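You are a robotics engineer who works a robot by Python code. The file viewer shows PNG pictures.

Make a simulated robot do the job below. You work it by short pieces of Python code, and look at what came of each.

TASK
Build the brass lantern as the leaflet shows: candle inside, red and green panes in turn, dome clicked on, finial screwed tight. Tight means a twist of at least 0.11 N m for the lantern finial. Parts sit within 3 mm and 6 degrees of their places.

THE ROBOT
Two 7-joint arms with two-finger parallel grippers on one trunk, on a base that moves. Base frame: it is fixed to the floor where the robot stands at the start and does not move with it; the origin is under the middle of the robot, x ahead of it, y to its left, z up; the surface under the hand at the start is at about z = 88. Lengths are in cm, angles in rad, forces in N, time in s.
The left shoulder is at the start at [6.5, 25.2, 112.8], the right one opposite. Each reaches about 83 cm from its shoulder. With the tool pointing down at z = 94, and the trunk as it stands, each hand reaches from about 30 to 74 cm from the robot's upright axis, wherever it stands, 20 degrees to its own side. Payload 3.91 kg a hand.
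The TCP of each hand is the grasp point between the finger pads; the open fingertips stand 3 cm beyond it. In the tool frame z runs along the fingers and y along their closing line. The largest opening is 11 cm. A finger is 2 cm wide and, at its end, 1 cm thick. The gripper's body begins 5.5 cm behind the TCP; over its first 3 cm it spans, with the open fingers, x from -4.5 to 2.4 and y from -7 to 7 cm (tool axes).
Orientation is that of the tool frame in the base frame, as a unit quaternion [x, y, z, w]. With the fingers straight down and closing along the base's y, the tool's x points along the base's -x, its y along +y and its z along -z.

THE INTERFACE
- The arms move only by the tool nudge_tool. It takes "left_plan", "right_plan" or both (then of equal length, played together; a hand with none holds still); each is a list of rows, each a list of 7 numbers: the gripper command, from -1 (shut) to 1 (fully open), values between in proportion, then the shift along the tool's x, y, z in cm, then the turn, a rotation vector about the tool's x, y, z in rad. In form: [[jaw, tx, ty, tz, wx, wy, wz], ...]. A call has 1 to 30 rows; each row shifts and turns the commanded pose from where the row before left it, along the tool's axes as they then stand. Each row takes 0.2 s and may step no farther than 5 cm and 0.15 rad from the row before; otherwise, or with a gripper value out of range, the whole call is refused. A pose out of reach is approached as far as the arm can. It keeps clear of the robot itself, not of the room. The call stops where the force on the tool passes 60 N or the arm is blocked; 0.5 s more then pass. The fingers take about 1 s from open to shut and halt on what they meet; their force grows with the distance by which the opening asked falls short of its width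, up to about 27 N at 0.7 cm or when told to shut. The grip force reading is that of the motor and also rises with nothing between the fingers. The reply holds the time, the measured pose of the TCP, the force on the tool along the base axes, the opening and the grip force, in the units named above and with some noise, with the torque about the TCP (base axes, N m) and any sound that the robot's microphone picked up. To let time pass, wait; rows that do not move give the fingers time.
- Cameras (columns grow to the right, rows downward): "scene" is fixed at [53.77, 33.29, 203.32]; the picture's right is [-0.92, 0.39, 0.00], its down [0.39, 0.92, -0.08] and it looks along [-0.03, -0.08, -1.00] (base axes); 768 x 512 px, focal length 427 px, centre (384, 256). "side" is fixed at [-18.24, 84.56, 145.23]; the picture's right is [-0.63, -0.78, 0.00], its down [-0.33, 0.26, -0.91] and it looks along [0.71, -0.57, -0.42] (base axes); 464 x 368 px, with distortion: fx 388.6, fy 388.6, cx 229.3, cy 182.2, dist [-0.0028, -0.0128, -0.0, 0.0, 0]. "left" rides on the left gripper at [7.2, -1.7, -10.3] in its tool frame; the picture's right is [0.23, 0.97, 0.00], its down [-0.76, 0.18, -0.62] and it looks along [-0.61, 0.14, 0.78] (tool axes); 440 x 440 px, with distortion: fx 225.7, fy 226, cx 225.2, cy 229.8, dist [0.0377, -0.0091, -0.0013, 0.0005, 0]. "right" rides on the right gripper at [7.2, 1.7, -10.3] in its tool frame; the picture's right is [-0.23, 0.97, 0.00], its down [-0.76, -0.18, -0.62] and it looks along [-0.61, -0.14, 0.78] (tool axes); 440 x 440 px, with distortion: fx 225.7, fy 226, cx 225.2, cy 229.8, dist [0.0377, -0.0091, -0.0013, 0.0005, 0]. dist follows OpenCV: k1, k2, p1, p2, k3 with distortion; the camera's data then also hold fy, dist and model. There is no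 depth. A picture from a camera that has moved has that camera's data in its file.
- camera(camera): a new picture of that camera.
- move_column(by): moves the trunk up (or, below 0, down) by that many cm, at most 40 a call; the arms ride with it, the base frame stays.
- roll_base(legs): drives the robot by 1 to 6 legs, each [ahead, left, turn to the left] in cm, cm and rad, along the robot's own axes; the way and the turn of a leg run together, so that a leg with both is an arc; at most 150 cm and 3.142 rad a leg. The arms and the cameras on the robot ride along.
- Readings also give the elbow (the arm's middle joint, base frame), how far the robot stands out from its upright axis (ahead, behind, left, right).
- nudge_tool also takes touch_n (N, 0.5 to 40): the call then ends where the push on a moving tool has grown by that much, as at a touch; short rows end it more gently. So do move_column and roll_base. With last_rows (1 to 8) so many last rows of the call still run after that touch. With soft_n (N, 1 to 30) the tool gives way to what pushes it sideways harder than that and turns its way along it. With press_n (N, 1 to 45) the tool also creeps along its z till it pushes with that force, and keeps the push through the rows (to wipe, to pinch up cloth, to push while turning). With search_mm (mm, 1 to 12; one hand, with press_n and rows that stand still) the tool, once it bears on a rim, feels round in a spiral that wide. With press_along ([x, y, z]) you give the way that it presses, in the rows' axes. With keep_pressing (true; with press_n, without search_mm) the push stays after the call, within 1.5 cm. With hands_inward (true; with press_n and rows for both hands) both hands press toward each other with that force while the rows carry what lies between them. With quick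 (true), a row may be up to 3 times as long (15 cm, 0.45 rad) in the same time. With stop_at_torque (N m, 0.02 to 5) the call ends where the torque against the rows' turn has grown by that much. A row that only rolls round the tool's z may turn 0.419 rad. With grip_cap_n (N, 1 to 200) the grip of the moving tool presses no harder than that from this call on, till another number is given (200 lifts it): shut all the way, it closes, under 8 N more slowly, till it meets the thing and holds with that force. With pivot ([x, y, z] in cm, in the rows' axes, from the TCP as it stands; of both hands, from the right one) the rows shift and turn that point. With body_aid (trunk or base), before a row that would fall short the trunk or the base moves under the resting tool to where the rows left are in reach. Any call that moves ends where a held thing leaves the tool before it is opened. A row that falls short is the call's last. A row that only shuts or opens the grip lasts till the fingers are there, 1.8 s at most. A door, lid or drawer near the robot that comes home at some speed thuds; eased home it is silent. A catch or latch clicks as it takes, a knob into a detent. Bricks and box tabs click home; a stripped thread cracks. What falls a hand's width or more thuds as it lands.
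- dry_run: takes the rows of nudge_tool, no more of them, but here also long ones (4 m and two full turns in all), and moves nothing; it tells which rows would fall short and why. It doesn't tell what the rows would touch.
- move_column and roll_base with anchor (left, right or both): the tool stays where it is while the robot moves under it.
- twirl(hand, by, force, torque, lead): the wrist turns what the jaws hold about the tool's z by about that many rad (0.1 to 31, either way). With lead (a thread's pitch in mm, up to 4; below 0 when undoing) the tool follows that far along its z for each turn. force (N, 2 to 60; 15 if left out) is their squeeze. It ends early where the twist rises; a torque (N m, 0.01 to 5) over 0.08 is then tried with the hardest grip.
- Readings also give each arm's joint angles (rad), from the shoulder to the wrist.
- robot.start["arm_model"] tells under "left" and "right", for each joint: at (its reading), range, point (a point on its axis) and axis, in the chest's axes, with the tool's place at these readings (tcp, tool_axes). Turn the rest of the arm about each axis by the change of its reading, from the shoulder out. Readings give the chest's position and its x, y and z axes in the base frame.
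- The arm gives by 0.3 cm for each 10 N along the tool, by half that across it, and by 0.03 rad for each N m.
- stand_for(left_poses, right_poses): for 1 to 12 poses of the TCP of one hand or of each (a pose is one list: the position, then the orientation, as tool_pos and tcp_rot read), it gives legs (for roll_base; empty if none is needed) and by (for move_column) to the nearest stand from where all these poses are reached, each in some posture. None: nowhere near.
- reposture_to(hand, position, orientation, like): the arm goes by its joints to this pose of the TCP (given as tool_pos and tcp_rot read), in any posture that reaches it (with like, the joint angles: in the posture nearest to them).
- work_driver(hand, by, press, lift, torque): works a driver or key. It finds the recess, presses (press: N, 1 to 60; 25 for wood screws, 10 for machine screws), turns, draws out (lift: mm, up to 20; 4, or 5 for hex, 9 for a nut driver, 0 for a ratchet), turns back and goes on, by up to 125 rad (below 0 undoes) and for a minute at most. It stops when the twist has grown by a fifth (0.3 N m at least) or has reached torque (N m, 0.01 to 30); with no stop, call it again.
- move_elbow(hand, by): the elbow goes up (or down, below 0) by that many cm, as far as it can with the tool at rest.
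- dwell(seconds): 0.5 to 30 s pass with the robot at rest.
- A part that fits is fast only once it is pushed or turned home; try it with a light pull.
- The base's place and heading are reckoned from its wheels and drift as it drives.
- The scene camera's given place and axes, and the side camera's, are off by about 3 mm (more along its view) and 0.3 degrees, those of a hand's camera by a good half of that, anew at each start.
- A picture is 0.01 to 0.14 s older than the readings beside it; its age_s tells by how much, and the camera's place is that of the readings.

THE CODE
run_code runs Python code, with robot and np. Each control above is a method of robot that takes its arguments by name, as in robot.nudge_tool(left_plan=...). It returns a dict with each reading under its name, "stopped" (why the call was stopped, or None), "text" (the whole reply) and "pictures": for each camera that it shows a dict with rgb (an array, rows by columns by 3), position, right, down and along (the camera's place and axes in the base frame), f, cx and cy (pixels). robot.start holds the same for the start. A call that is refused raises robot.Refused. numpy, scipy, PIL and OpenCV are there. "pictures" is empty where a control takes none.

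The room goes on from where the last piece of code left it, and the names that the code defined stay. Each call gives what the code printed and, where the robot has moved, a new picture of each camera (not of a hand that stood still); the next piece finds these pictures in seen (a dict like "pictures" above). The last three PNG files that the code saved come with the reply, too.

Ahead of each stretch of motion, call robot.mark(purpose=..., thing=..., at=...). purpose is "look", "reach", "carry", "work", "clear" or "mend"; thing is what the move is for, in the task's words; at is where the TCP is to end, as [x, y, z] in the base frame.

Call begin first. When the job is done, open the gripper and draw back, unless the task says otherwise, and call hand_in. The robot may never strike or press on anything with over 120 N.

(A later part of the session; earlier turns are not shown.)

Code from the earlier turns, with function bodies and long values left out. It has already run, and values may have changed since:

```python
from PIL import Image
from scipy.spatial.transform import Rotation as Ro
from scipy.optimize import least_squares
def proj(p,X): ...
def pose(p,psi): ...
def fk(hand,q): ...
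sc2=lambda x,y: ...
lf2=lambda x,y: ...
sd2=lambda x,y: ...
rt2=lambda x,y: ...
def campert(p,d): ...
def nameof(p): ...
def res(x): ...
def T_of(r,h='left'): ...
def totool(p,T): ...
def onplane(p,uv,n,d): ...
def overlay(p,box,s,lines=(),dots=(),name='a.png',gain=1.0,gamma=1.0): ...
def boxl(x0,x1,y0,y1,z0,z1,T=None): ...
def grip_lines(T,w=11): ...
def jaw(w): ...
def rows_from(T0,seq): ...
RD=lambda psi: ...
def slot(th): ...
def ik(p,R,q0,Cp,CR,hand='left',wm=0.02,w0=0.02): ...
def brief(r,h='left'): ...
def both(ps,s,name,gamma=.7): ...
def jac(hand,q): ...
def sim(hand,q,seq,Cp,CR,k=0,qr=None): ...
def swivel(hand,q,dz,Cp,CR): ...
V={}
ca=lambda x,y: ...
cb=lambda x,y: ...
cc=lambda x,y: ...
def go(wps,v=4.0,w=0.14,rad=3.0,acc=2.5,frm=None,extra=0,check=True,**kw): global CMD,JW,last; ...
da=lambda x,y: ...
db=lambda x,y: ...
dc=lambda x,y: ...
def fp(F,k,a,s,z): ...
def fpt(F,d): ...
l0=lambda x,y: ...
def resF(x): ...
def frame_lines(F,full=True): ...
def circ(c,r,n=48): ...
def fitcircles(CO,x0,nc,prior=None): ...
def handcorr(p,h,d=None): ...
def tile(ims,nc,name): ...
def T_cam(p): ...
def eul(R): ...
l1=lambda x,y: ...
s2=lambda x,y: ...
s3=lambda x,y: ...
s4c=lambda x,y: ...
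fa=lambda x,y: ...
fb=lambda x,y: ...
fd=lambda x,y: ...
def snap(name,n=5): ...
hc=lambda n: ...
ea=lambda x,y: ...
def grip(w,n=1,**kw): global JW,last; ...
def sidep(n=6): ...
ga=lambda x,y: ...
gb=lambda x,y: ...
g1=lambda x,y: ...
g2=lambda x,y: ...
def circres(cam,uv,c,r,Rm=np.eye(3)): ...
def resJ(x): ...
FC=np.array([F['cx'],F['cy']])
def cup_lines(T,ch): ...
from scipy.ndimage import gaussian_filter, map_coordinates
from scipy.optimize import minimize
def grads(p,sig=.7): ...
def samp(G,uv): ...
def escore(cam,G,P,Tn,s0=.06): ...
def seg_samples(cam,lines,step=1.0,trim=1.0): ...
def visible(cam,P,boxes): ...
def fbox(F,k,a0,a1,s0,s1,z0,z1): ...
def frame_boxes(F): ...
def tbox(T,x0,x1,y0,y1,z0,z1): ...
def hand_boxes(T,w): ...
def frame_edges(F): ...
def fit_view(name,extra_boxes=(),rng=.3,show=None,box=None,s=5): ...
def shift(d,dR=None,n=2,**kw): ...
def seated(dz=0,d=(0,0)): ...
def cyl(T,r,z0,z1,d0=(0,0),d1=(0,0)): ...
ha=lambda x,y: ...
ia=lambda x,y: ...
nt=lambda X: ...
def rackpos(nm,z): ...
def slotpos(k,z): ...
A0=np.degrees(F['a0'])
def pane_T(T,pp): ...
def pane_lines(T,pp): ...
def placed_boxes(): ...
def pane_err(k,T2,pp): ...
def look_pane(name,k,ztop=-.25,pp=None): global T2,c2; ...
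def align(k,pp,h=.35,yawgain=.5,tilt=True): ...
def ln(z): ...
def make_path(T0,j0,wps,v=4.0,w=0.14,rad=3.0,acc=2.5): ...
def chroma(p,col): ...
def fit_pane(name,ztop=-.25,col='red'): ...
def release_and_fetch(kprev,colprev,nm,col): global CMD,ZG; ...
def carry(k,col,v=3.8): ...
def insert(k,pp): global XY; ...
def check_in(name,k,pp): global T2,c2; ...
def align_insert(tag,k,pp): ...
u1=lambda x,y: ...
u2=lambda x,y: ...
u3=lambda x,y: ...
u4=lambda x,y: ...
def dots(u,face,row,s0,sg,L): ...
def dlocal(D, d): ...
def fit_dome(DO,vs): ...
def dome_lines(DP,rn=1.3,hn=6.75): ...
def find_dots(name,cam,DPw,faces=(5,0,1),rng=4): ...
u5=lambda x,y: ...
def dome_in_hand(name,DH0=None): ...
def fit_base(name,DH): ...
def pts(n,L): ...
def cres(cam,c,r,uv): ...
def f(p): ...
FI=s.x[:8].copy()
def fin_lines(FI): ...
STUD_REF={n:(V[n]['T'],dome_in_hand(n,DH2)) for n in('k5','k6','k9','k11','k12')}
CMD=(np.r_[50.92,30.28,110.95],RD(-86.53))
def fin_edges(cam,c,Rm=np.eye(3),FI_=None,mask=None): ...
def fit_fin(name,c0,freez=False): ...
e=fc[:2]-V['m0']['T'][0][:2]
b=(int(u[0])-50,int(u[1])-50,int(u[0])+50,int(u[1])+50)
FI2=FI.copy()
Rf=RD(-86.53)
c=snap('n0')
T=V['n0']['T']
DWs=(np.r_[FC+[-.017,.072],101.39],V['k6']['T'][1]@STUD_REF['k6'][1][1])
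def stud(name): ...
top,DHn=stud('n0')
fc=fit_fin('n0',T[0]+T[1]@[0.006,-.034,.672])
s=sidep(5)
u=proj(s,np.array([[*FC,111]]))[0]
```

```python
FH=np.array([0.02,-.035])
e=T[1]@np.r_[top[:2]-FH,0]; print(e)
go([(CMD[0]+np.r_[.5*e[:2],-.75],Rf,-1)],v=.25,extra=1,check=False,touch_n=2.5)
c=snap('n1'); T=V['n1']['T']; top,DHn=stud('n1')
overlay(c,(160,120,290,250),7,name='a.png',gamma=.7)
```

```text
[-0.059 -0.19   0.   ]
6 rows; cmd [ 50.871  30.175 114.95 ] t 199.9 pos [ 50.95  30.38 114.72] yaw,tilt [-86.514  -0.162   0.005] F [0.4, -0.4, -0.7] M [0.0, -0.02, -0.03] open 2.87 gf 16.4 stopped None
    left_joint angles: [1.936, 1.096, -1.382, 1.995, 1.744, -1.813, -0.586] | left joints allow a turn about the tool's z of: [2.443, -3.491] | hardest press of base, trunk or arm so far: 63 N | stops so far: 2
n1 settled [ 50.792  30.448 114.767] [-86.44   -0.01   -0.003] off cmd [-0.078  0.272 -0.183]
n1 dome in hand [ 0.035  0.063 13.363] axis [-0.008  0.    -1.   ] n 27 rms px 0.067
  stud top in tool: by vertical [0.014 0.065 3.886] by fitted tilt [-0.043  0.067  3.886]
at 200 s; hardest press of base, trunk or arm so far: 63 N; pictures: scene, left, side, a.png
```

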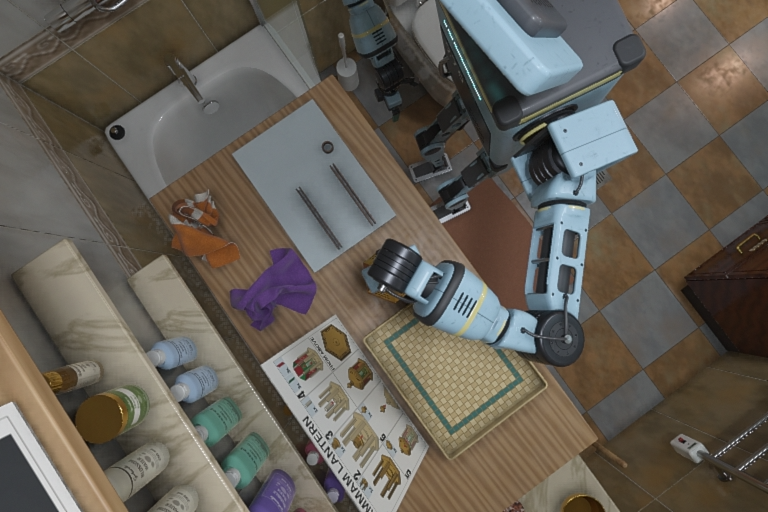

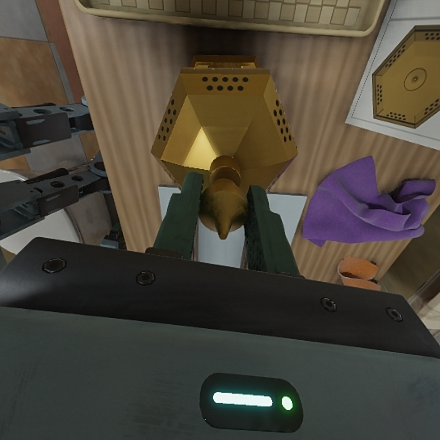

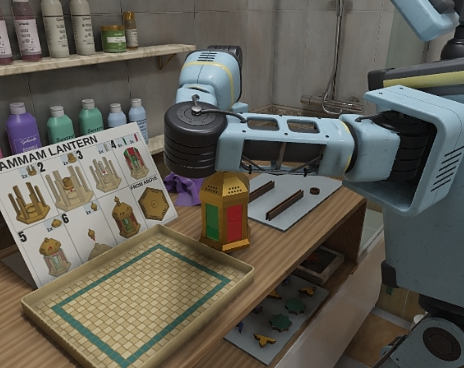

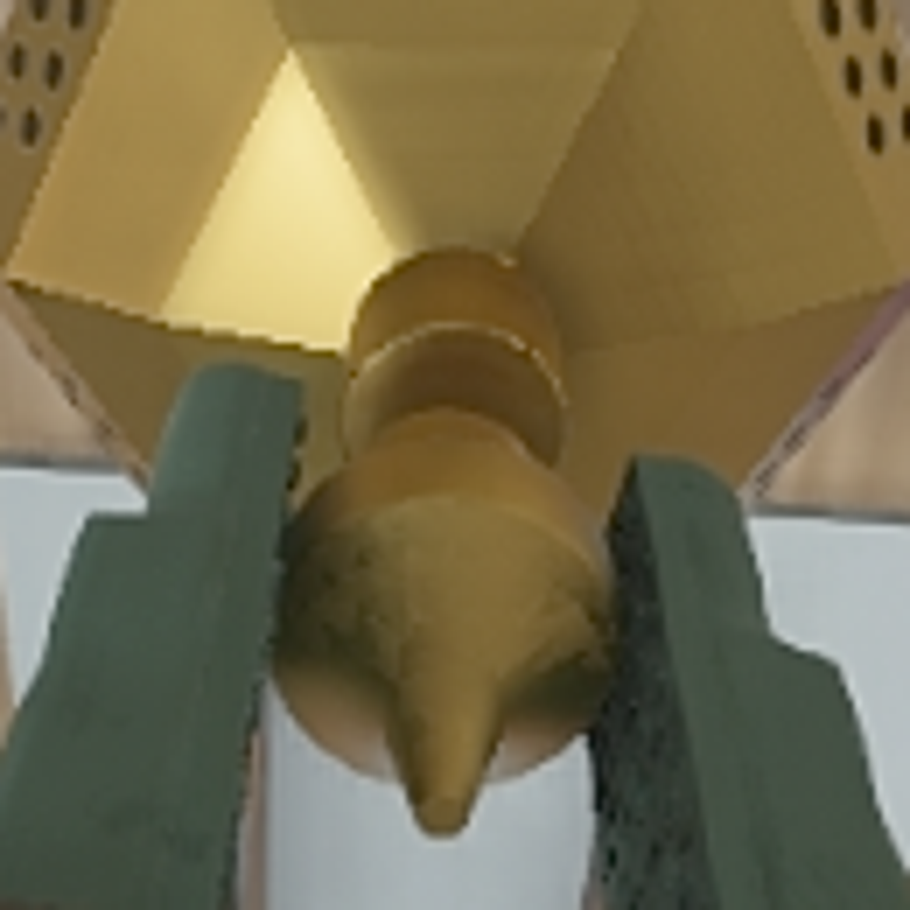

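```python
go([(CMD[0]+np.r_[.035,-.01,-.2],Rf,-1,0),(CMD[0]+np.r_[.035,-.01,-1.2],Rf,-1)],v=.12,extra=1,check=False,touch_n=2.5)
c=snap('n2'); T=V['n2']['T']; top,DHn=stud('n2'); fc=fit_fin('n2',T[0]+T[1]@[0.006,-.034,.672])
overlay(c,(160,120,290,250),7,name='a.png',gamma=.7)
```

```text
13 rows; cmd [ 50.906  30.165 113.75 ] t 201.9 pos [ 50.95  30.4  114.07] yaw,tilt [-86.514  -0.162   0.005] F [0.2, -0.7, -0.3] M [-0.02, -0.02, -0.01] open 2.87 gf 16.6 stopped stopped in row 8 (left hand): the force on the tool changed by as much as was asked; the commanded pose now lies on the row's line, as far along as the tool got
    left_joint angles: [1.925, 1.1, -1.384, 2.002, 1.735, -1.803, -0.586] | left joints allow a turn about the tool's z of: [2.443, -3.491] | hardest press of base, trunk or arm so far: 63 N | stops so far: 2 | stopped in row 8 (left hand): the force on the tool changed by as much as was asked; the commanded pose now lies on the row's line, as far along as the tool got
n2 settled [ 50.904  30.317 114.106] [-86.543  -0.037  -0.15 ] off cmd [-0.046 -0.083  0.036]
n2 dome in hand [ 0.018  0.077 12.774] axis [-0.001 -0.    -1.   ] n 27 rms px 0.074
  stud top in tool: by vertical [-0.003  0.079  3.297] by fitted tilt [0.008 0.073 3.297]
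n2 finial at [ 50.881  30.347 113.434] in tool [ 0.033 -0.021  0.672]
at 202 s; hardest press of base, trunk or arm so far: 63 N; pictures: scene, left, side, a.png
```

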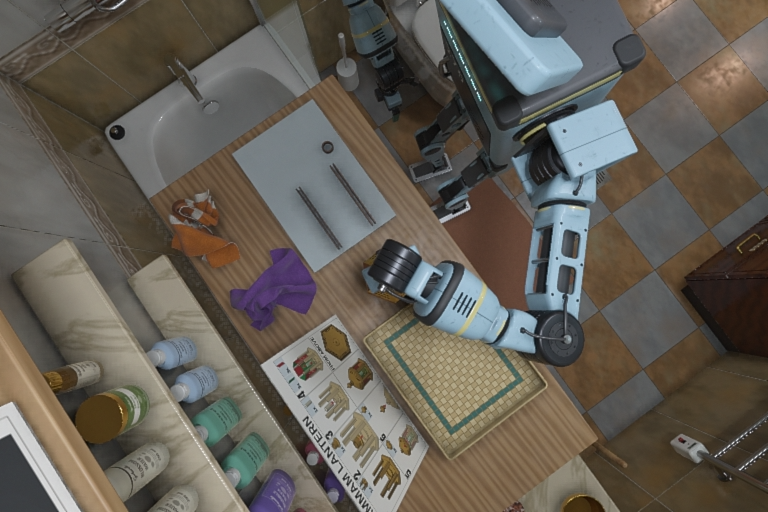

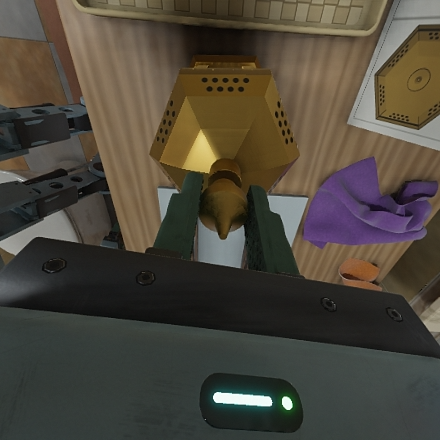

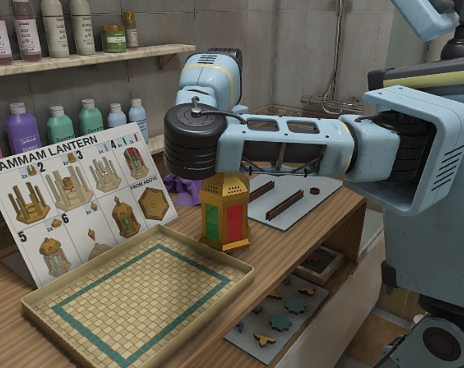

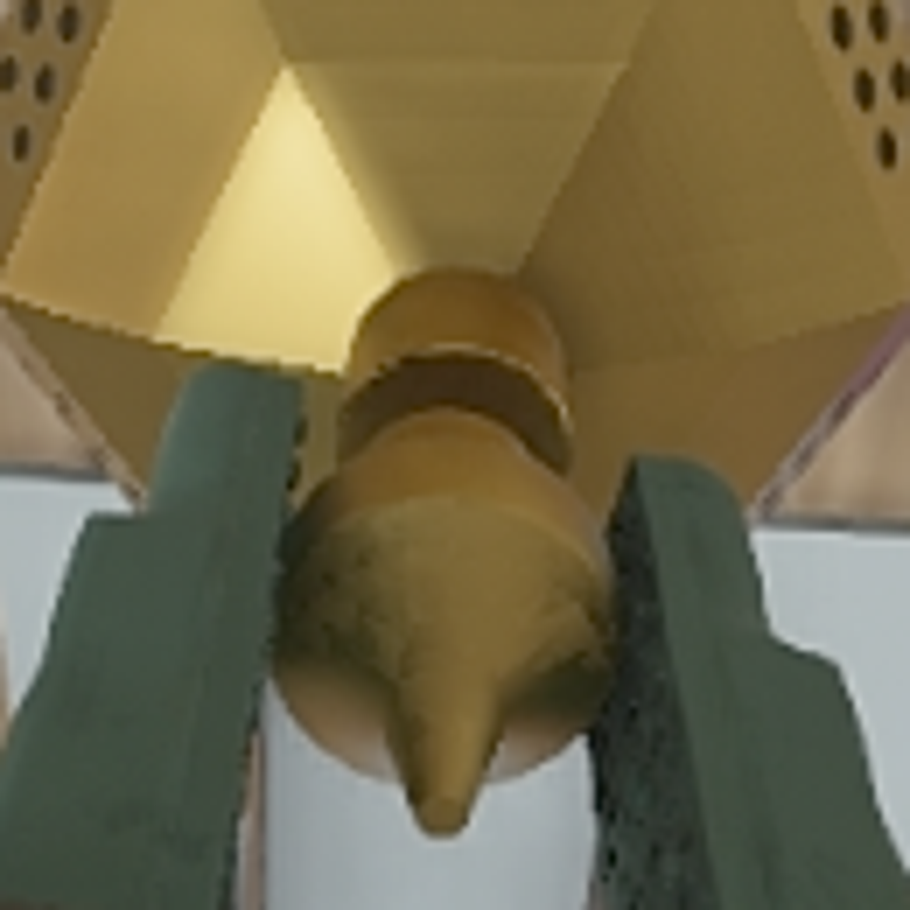

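```python
robot.mark(purpose='work',thing='finial',at=[50.9,30.3,113.6])
rows=[[-1,0,.05,0,0,0,0],[-1,0,0,0,0,0,0],[-1,0,0,0,0,0,.1],[-1,0,0,0,0,0,.194]]+[[-1,0,0,0,0,0,.275]]*6+[[-1,0,0,0,0,0,.15],[-1,0,0,0,0,0,0],[-1,0,0,0,0,0,0]]
last=robot.nudge_tool(left_plan=rows,press_n=4,stop_at_torque=.09); brief(last)
c=snap('n3'); T=V['n3']['T']
def stud2(name):
    global DWs
    T=V[name]['T']; k=round((eul(T[1])[0]+86.5)/60); keep=DWs
    DWs=(keep[0],Ro.from_euler('z',60*k,degrees=True).as_matrix()@keep[1])
    try: top,DHn=stud(name)
    finally: DWs=keep
    Rw=T[1]@DHn[1]; print('  dome in base',T[0]+T[1]@DHn[0],'axis',Rw[:,2],'yaw',(np.degrees(np.arctan2(Rw[1,0],Rw[0,0]))-A0+30)%60-30)
    return top,DHn
try: stud2('n3')
except Exception as ex: print(ex)
fc=fit_fin('n3',T[0]+T[1]@[0.006,-.034,.672])
overlay(c,(160,120,290,250),7,name='a.png',gamma=.7)
```

```text
t 204.7 pos [ 51.03  30.32 113.66] yaw,tilt [152.928  -0.307  -0.192] F [1.6, -2.6, 2.5] M [-0.03, -0.01, 0.04] open 2.87 gf 16.0 stopped None
    left_mean force: [1.98, -2.02, 3.25] | left_joint angles: [1.785, 1.089, -1.232, 2.007, 1.691, -1.85, -2.681] | left joints allow a turn about the tool's z of: [0.349, -5.585] | heard: pop | hardest press of base, trunk or arm so far: 63 N | stops so far: 2
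n3 settled [ 50.985  30.42  113.58 ] [153.129  -0.187  -0.078] off cmd [ 0.035  0.02  -0.49 ]
n3 dome in hand [ 0.066 -0.026 12.235] axis [-0.002 -0.001 -1.   ] n 27 rms px 0.052
  stud top in tool: by vertical [ 0.086 -0.03   2.758] by fitted tilt [ 0.049 -0.034  2.758]
  dome in base [ 51.095  30.396 101.346] axis [-0.004  0.003  1.   ] yaw -0.15815993595929
n3 finial at [ 51.026  30.437 112.908] in tool [ 0.027 -0.034  0.672]
at 205 s; hardest press of base, trunk or arm so far: 63 N; pictures: scene, left, side, a.png
```

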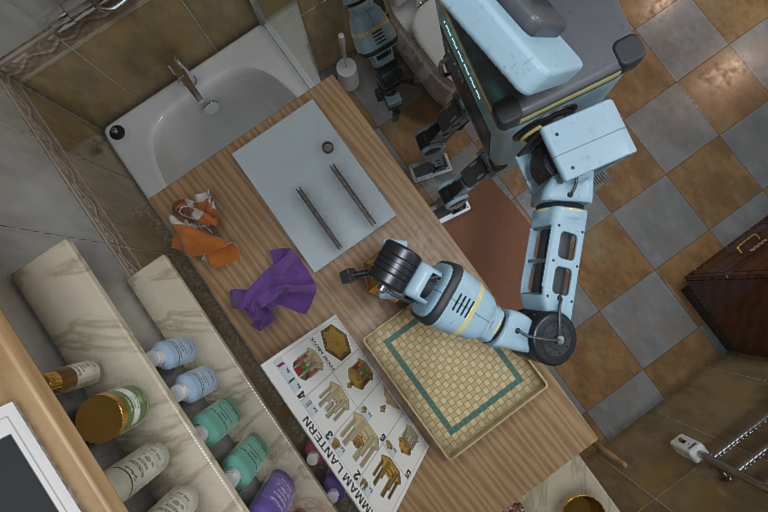

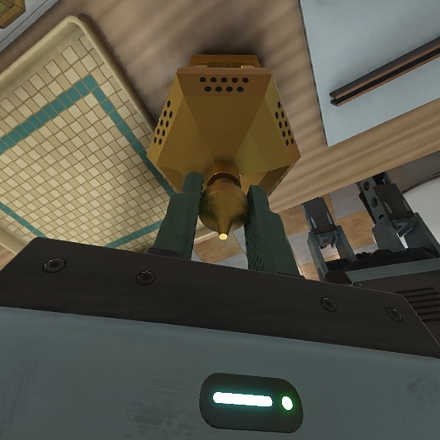

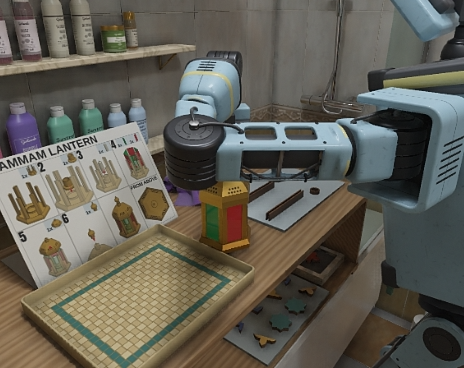

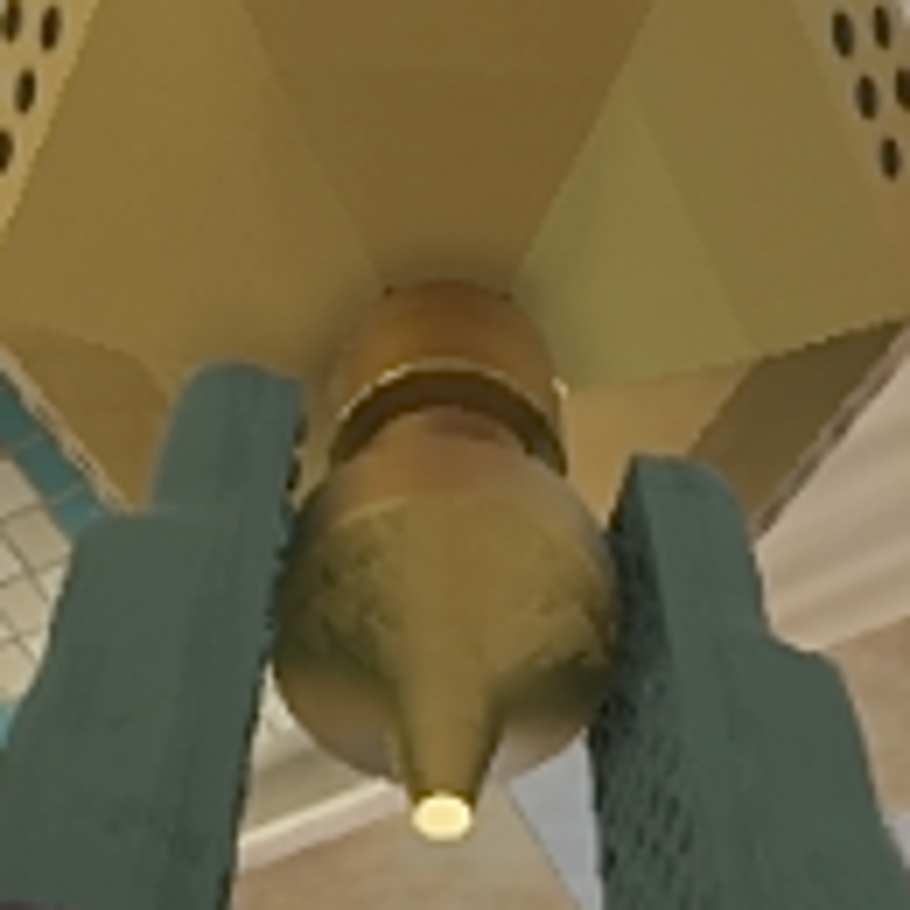

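```python
s_old=s; s_new=sidep(10)
u=proj(s_new,np.array([[*FC,102]]))[0]; bx=(u[0]-40,u[1]-20,u[0]+40,u[1]+66)
def shiftfit(A,B,box):
    x0,y0,x1,y1=box; a=A['f32'].mean(2).astype(np.float32); b=B['f32'].mean(2).astype(np.float32)
    a=gaussian_filter(a,.6); b=gaussian_filter(b,.6)
    from scipy.ndimage import map_coordinates
    yy,xx=np.mgrid[y0:y1,x0:x1]
    r=least_squares(lambda p:(map_coordinates(b,[yy+p[1],xx+p[0]],order=3)*p[2]+p[3]-a[y0:y1,x0:x1]).ravel(),[0.01,0.01,1,0],loss='soft_l1',f_scale=2,x_scale=[1,1,.1,10]); return r.x[:2]
print('dome',shiftfit(s_old,s_new,(222,184,254,204)),'frame base',shiftfit(s_old,s_new,(200,228,254,254)),'tray',shiftfit(s_old,s_new,(150,260,230,320)))
i1=overlay(s_old,bx,8,name=None,gamma=.8); i2=overlay(s_new,bx,8,name=None,gamma=.8); tile([i1,i2],2,'a.png')
# by symmetry: turn the view back by 120 deg about the frame's axis
Rz=Ro.from_euler('z',120,degrees=True).as_matrix(); c0=np.r_[FC,0]; q=dict(V['n3'])
q['position']=Rz@(np.array(q['position'])-c0)+c0
for k in('right','down','along'): q[k]=Rz@np.array(q[k])
q['T']=(Rz@(V['n3']['T'][0]-c0)+c0,Rz@V['n3']['T'][1]); V['n3r']=q
for n in('n0','n1','n2','n3r'):
    top,DHn=stud(n); fit_base(n,DHn)
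tile([overlay(hc(n),(170,40,280,110),8,name=None,gamma=.6) for n in('n2','n3')],1,'b.png')
```

```text
dome [-0.05   0.085] frame base [ 0.016 -0.   ] tray [0.01  0.011]
n0 dome in hand [-0.153 -0.11  14.17 ] axis [-0.002  0.001 -1.   ] n 27 rms px 0.062
  stud top in tool: by vertical [-0.166 -0.105  4.693] by fitted tilt [-0.173 -0.103  4.693]
n0 n 178 frame seems off [ 0.209 -0.02 ] dome rim centre off [-0.036  0.065] z 101.39475627962695 axis [ 0.    -0.001  1.   ] yaw 0.19
n1 dome in hand [ 0.035  0.063 13.363] axis [-0.008  0.    -1.   ] n 27 rms px 0.067
  stud top in tool: by vertical [0.014 0.065 3.886] by fitted tilt [-0.043  0.067  3.886]
n1 n 136 frame seems off [-0.016  0.181] dome rim centre off [-0.029  0.09 ] z 101.40415629409762 axis [ 0.001 -0.008  1.   ] yaw 0.26
n2 dome in hand [ 0.018  0.077 12.774] axis [-0.001 -0.    -1.   ] n 27 rms px 0.074
  stud top in tool: by vertical [-0.003  0.079  3.297] by fitted tilt [0.008 0.073 3.297]
n2 n 179 frame seems off [0.115 0.02 ] dome rim centre off [-0.027  0.071] z 101.33263244018258 axis [-0.001  0.001  1.   ] yaw 0.16
n3r dome in hand [ 0.066 -0.026 12.235] axis [-0.002 -0.001 -1.   ] n 27 rms px 0.052
  stud top in tool: by vertical [ 0.086 -0.03   2.758] by fitted tilt [ 0.049 -0.034  2.758]
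n3r n 148 frame seems off [-0.221  0.075] dome rim centre off [-0.033  0.003] z 101.34564439945294 axis [-0.    -0.005  1.   ] yaw -0.16
at 205 s; hardest press of base, trunk or arm so far: 63 N; pictures: a.png, b.png
```

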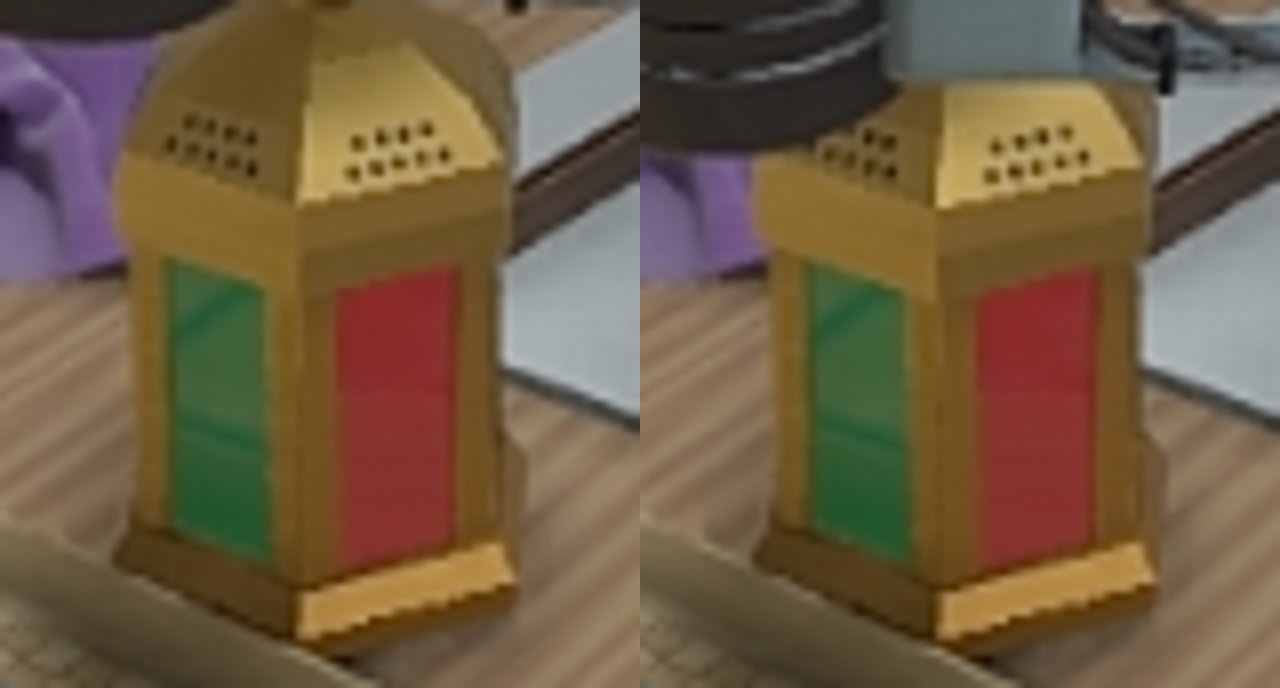

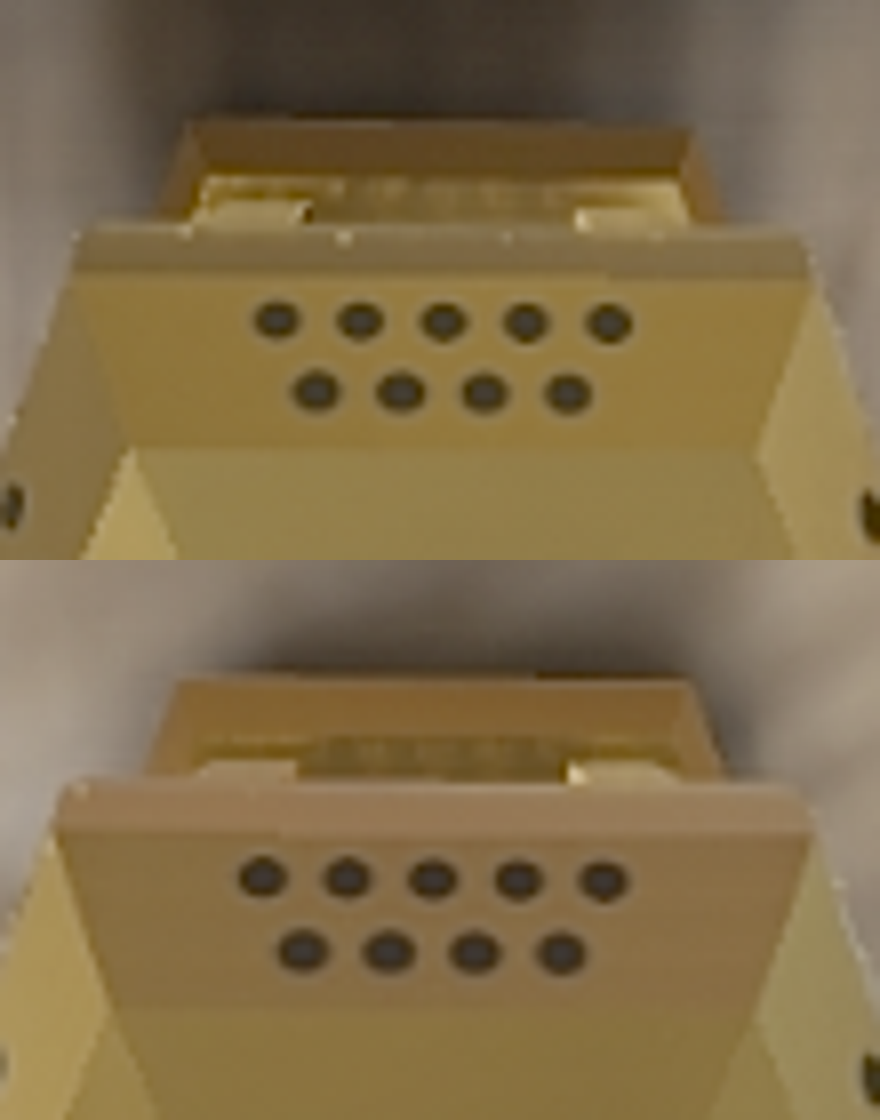

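```python
SREF=s_old
def dome_shift(sn):
    print('dots',shiftfit(SREF,sn,(226,184,243,195)),'corner',shiftfit(SREF,sn,(219,191,228,200)),'rim red',shiftfit(SREF,sn,(229,201,240,211)),'rim green',shiftfit(SREF,sn,(207,200,216,209)),'right',shiftfit(SREF,sn,(243,186,253,203)),'base',shiftfit(SREF,sn,(218,236,254,254)),'post',shiftfit(SREF,sn,(214,212,230,238)))
dome_shift(s_new)
A=SREF['f32'][175:258,192:260]; B=s_new['f32'][175:258,192:260]
dd=np.clip(128+4*(B*A[60:].mean()/B[60:].mean()-A),0,255).astype(np.uint8)
Image.fromarray(dd).resize((68*11,83*11),Image.NEAREST).save('a.png')
```

```text
dots [-0.322  0.465] corner [-0.221  0.607] rim red [0.012 0.173] rim green [-0.029  0.26 ] right [-0.005  0.023] base [0.006 0.008] post [ 0.007 -0.067]
at 205 s; hardest press of base, trunk or arm so far: 63 N; pictures: a.png
```

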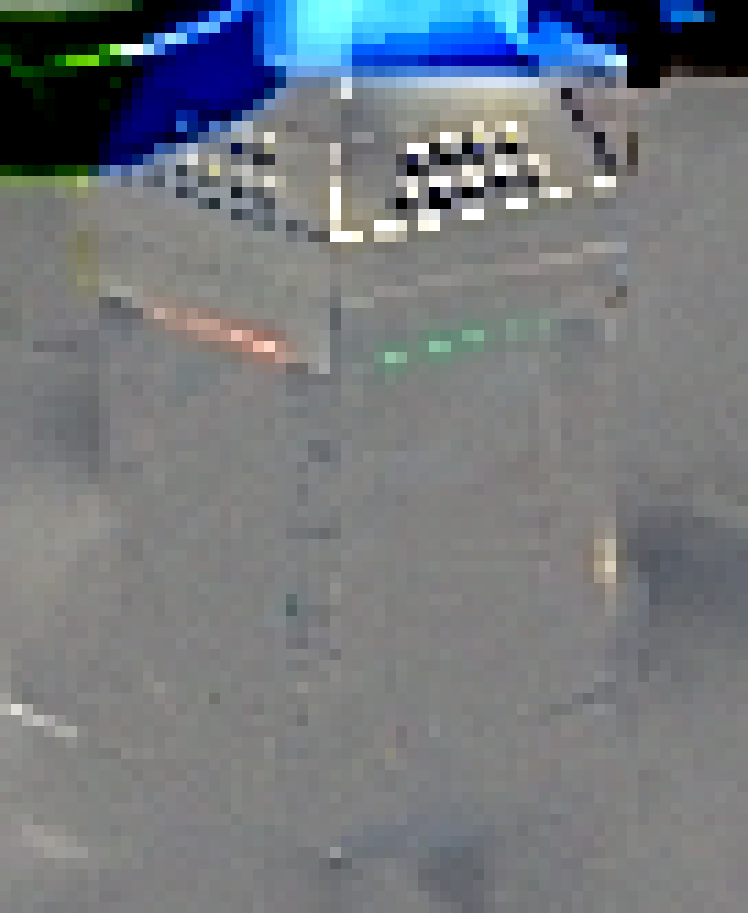

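```python
robot.mark(purpose='mend',thing='dome',at=[50.95,30.3,115.3])
Rn=RD(153.47); CMD=(np.r_[50.95,30.2,113.5],Rn); JW=-1.
go([(CMD[0]+np.r_[.02,-.02,.7],Rn,-1)],v=.15,extra=3,check=False)
c=snap('n4'); stud2('n4'); sn=sidep(8); dome_shift(sn)
overlay(c,(160,120,290,250),7,name='a.png',gamma=.7); overlay(sn,bx,10,name='b.png',gamma=.8)
```

```text
10 rows; cmd [ 50.97  30.18 114.2 ] t 206.8 pos [ 50.96  30.47 114.12] yaw,tilt [153.4    -0.17   -0.276] F [0.0, 0.1, -2.9] M [0.01, -0.03, 0.02] open 2.87 gf 16.0 stopped None
    left_mean force: [-0.15, 0.23, -2.66] | left_joint angles: [1.794, 1.086, -1.227, 2.002, 1.698, -1.862, -2.672] | left joints allow a turn about the tool's z of: [0.349, -5.585] | hardest press of base, trunk or arm so far: 63 N | stops so far: 2
n4 settled [ 50.917  30.467 114.092] [153.508  -0.213  -0.218] off cmd [-0.053  0.287 -0.108]
n4 dome in hand [ 0.222 -0.011 12.248] axis [-0.019 -0.002 -1.   ] n 27 rms px 0.048
  stud top in tool: by vertical [ 0.209 -0.005  2.771] by fitted tilt [ 0.039 -0.032  2.772]
  dome in base [ 51.167  30.331 101.846] axis [-0.02   0.014  1.   ] yaw 0.20930984507900519
dots [-0.111 -1.148] corner [0.01 0.01] rim red [-0.06  -0.934] rim green [ 0.224 -0.454] right [ 0.009 -0.11 ] base [0.008 0.007] post [0.012 0.012]
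at 207 s; hardest press of base, trunk or arm so far: 63 N; pictures: scene, left, side, a.png, b.png
```

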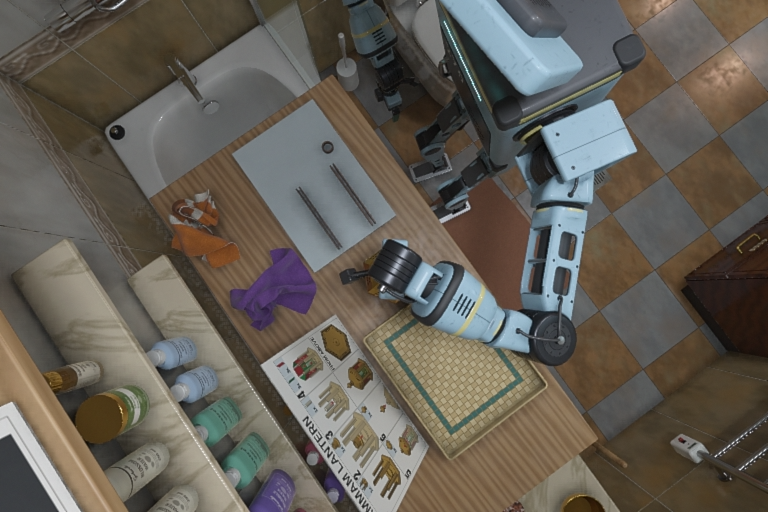

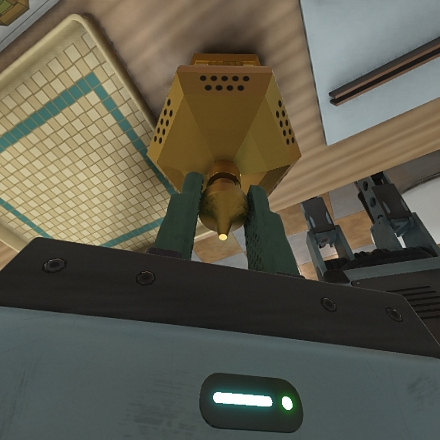

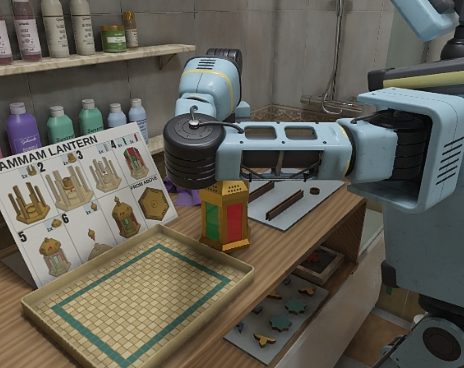

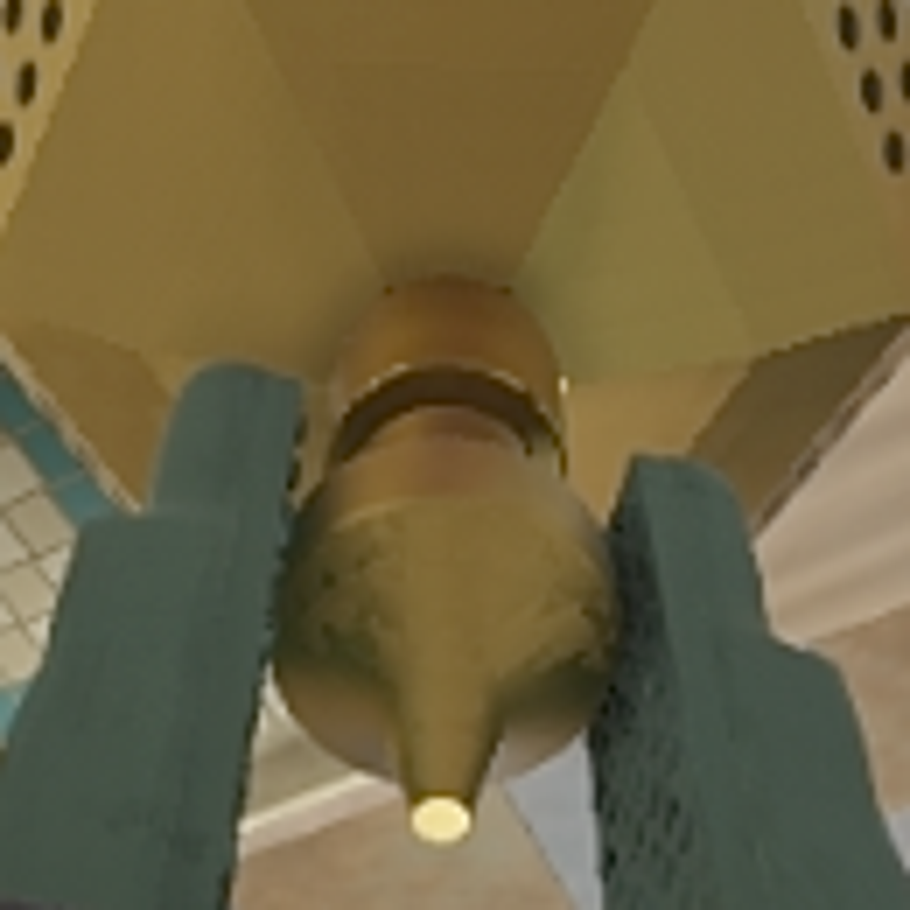

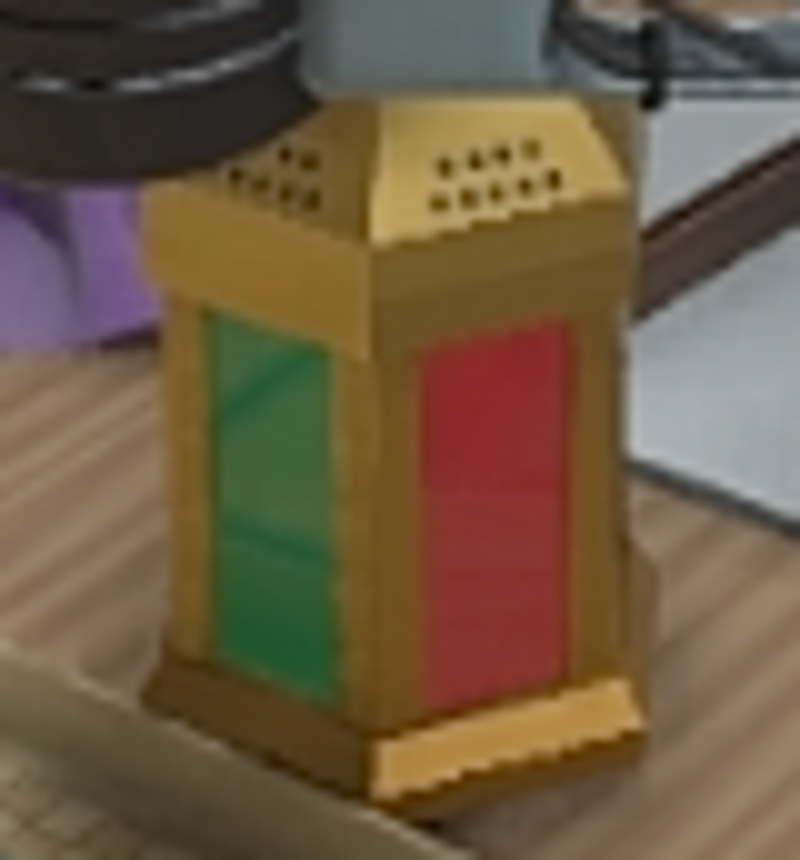

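```python
def rotview(name,ang=120):
    Rz=Ro.from_euler('z',ang,degrees=True).as_matrix(); c0=np.r_[FC,0]; q=dict(V[name])
    q['position']=Rz@(np.array(q['position'])-c0)+c0
    for k in('right','down','along'): q[k]=Rz@np.array(q[k])
    q['T']=(Rz@(V[name]['T'][0]-c0)+c0,Rz@V[name]['T'][1]); V[name+'r']=q; return name+'r',Rz
def check(name):
    snap(name); k=round((eul(V[name]['T'][1])[0]+86.5)/60); n,Rz=rotview(name,-60*k)
    top,DHn=stud(n); c2,T2,DW,yaw=fit_base(n,DHn); off=Rz.T@np.r_[DW[0][:2]-FC-[-.025,.072],0]
    print('  => dome off its seat (base axes)',off[:2],'yaw',round(yaw-.2,2),'tilt',Rz.T@(DW[1][:,2]-[0,-.003,0])); return off,top
go([(CMD[0]+np.r_[-.03,.0,1.1],Rn,-1)],v=.3,extra=2,check=False)
off,top=check('n5'); sn=sidep(8)
overlay(sn,bx,10,name='b.png',gamma=.8)
```

```text
8 rows; cmd [ 50.94  30.18 115.3 ] t 208.5 pos [ 50.93  30.35 115.25] yaw,tilt [153.4    -0.17   -0.276] F [0.3, -0.3, -2.1] M [-0.03, -0.03, -0.02] open 2.87 gf 15.9 stopped None
    left_mean force: [-0.06, 0.23, -2.48] | left_joint angles: [1.812, 1.077, -1.215, 1.991, 1.716, -1.887, -2.67] | left joints allow a turn about the tool's z of: [0.349, -5.585] | hardest press of base, trunk or arm so far: 63 N | stops so far: 2
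n5 settled [ 50.943  30.292 115.167] [153.509  -0.134  -0.076] off cmd [ 0.003  0.112 -0.133]
n5r dome in hand [ 0.228 -0.832 13.402] axis [-0.046  0.186 -0.981] n 22 rms px 1.261
  stud top in tool: by vertical [ 0.131 -0.365  3.971] by fitted tilt [-0.21   0.935  4.101]
n5r n 48 frame seems off [-0.016  0.186] dome rim centre off [-0.916  0.025] z 101.76556752996086 axis [ 0.189 -0.037  0.981] yaw -0.49
  => dome off its seat (base axes) [0.405 0.795] yaw -0.69 tilt [-0.124 -0.147  0.981]
at 209 s; hardest press of base, trunk or arm so far: 63 N; pictures: scene, left, side, b.png
```

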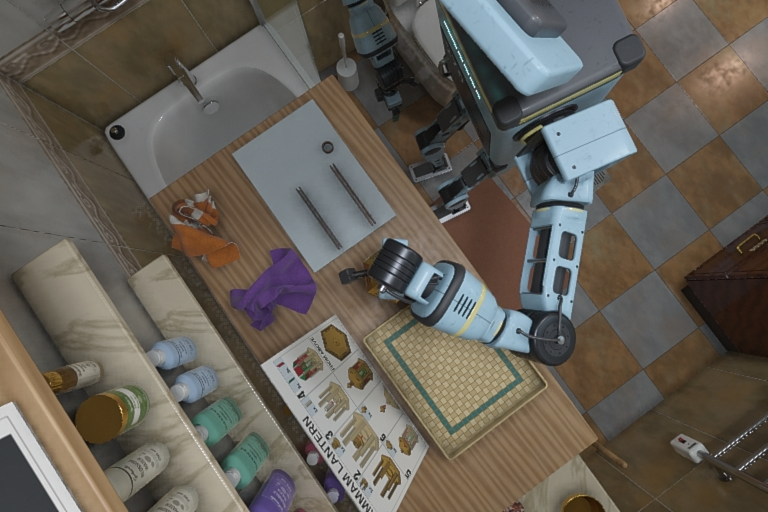

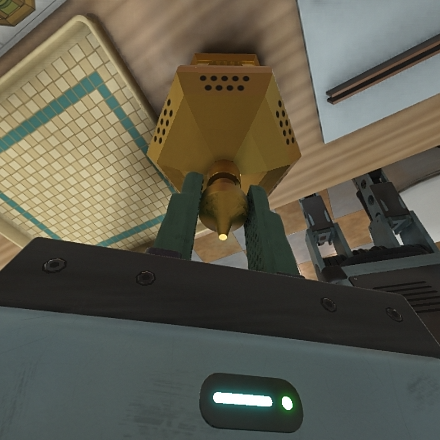

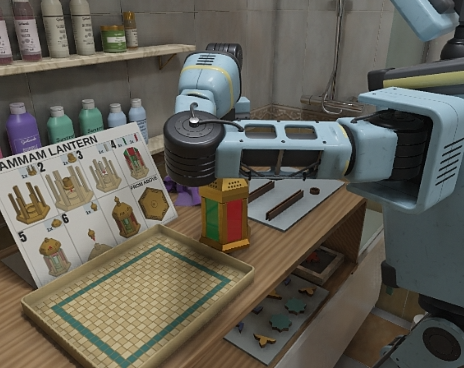

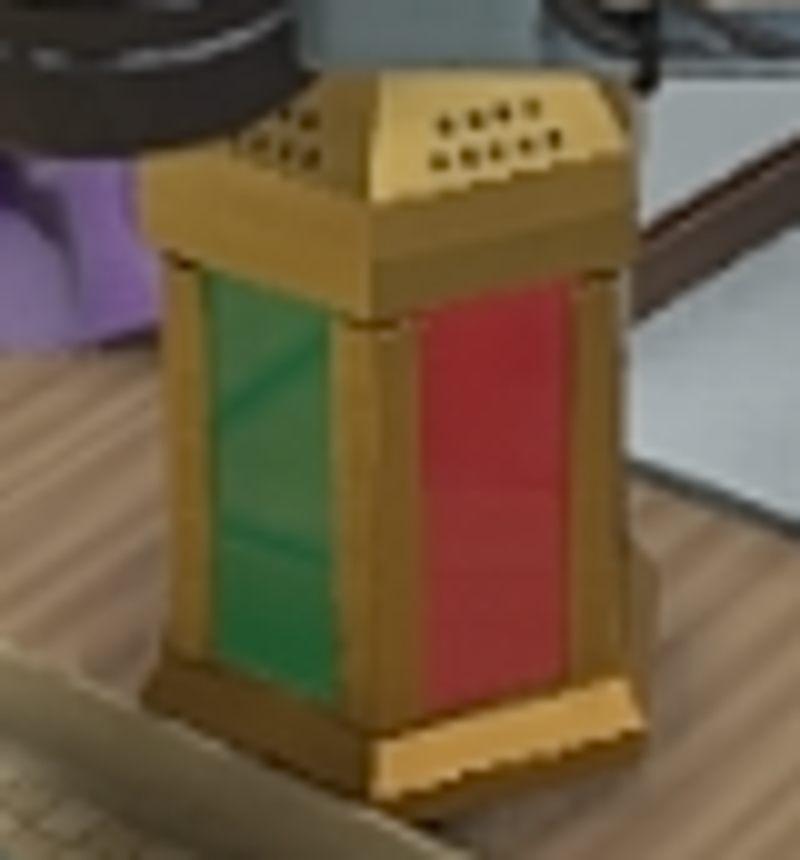

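```python
_,DHf=stud('n3r')
def check(name,new=True):
    global DHf
    if new: snap(name)
    k=round((eul(V[name]['T'][1])[0]+86.5)/60); n,Rz=rotview(name,-60*k)
    DHf=dome_in_hand(n,DHf); c2,T2,DW,yaw=fit_base(n,DHf); off=Rz.T@np.r_[DW[0][:2]-FC-[-.025,.072],0]
    print('  => dome off its seat (base axes)',off[:2],'yaw',round(yaw-.2,2),'tilt',Rz.T@(DW[1][:,2]-[0,-.003,0])); return off
for n in('n3','n4','n5'): off=check(n,False)
```

```text
n3r dome in hand [ 0.066 -0.026 12.235] axis [-0.002 -0.001 -1.   ] n 27 rms px 0.052
  stud top in tool: by vertical [ 0.086 -0.03   2.758] by fitted tilt [ 0.049 -0.034  2.758]
n3r dome in hand [ 0.066 -0.026 12.235] axis [-0.002 -0.001 -1.   ] n 27 rms px 0.052
n3r n 148 frame seems off [-0.221  0.075] dome rim centre off [-0.033  0.003] z 101.34564439945294 axis [-0.    -0.005  1.   ] yaw -0.16
  => dome off its seat (base axes) [-0.056  0.041] yaw -0.36 tilt [-0.002  0.001  1.   ]
n4r dome in hand [ 0.222 -0.011 12.248] axis [-0.019 -0.002 -1.   ] n 27 rms px 0.048
n4r n 137 frame seems off [-0.132  0.131] dome rim centre off [-0.102  0.042] z 101.84609462377801 axis [-0.002 -0.025  1.   ] yaw 0.21
  => dome off its seat (base axes) [0.012 0.081] yaw 0.01 tilt [-0.017  0.013  1.   ]
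n5r dome in hand [ 0.222 -0.012 12.248] axis [-0.019 -0.002 -1.   ] n 27 rms px 0.046
n5r n 134 frame seems off [-0.02   0.193] dome rim centre off [-0.093  0.06 ] z 102.91902960513974 axis [-0.001 -0.022  1.   ] yaw 0.21
  => dome off its seat (base axes) [0.023 0.065] yaw 0.01 tilt [-0.016  0.01   1.   ]
at 209 s; hardest press of base, trunk or arm so far: 63 N; pictures: none, as the robot has not moved
```

```python
robot.mark(purpose='work',thing='dome',at=[50.98,30.3,113.6])
go([(CMD[0]+np.r_[0,-.03,-.9],Rn,-1,0,.25),(CMD[0]+np.r_[.06,-.09,-1.6],Rn,-1,0,.14),(CMD[0]+np.r_[.06,-.09,-2.0],Rn,-1,0,.1)],v=.25,extra=1,check=False,touch_n=6.5)
off=check('n6'); sn=sidep(8); dome_shift(sn)
overlay(sn,bx,10,name='b.png',gamma=.8)
```

```text
15 rows; cmd [ 51.    30.09 113.3 ] t 211.7 pos [ 50.9   30.26 113.61] yaw,tilt [153.4    -0.308  -0.191] F [1.0, -0.3, -2.6] M [0.05, -0.05, -0.04] open 2.87 gf 15.9 stopped stopped in row 13 (left hand): the force on the tool changed by as much as was asked; the commanded pose now lies on the row's line, as far along as the tool got
    left_joint angles: [1.778, 1.087, -1.222, 2.011, 1.688, -1.855, -2.67] | left joints allow a turn about the tool's z of: [0.349, -5.585] | hardest press of base, trunk or arm so far: 63 N | stops so far: 2 | stopped in row 13 (left hand): the force on the tool changed by as much as was asked; the commanded pose now lies on the row's line, as far along as the tool got
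n6 settled [ 50.909  30.287 113.786] [153.566  -0.287  -0.12 ] off cmd [0.009 0.027 0.176]
n6r dome in hand [ 0.119 -0.035 12.241] axis [-0.008  0.    -1.   ] n 27 rms px 0.047
n6r n 142 frame seems off [-0.068  0.151] dome rim centre off [-0.049  0.003] z 101.54597671637872 axis [ 0.002 -0.013  1.   ] yaw 0.01
  => dome off its seat (base axes) [-0.047  0.055] yaw -0.19 tilt [-0.01   0.004  1.   ]
dots [-0.257  0.606] corner [0.019 0.018] rim red [ 0.017 10.172] rim green [0.188 0.394] right [0.017 0.016] base [0.011 0.002] post [0.025 0.015]
at 212 s; hardest press of base, trunk or arm so far: 63 N; pictures: scene, left, side, b.png
```

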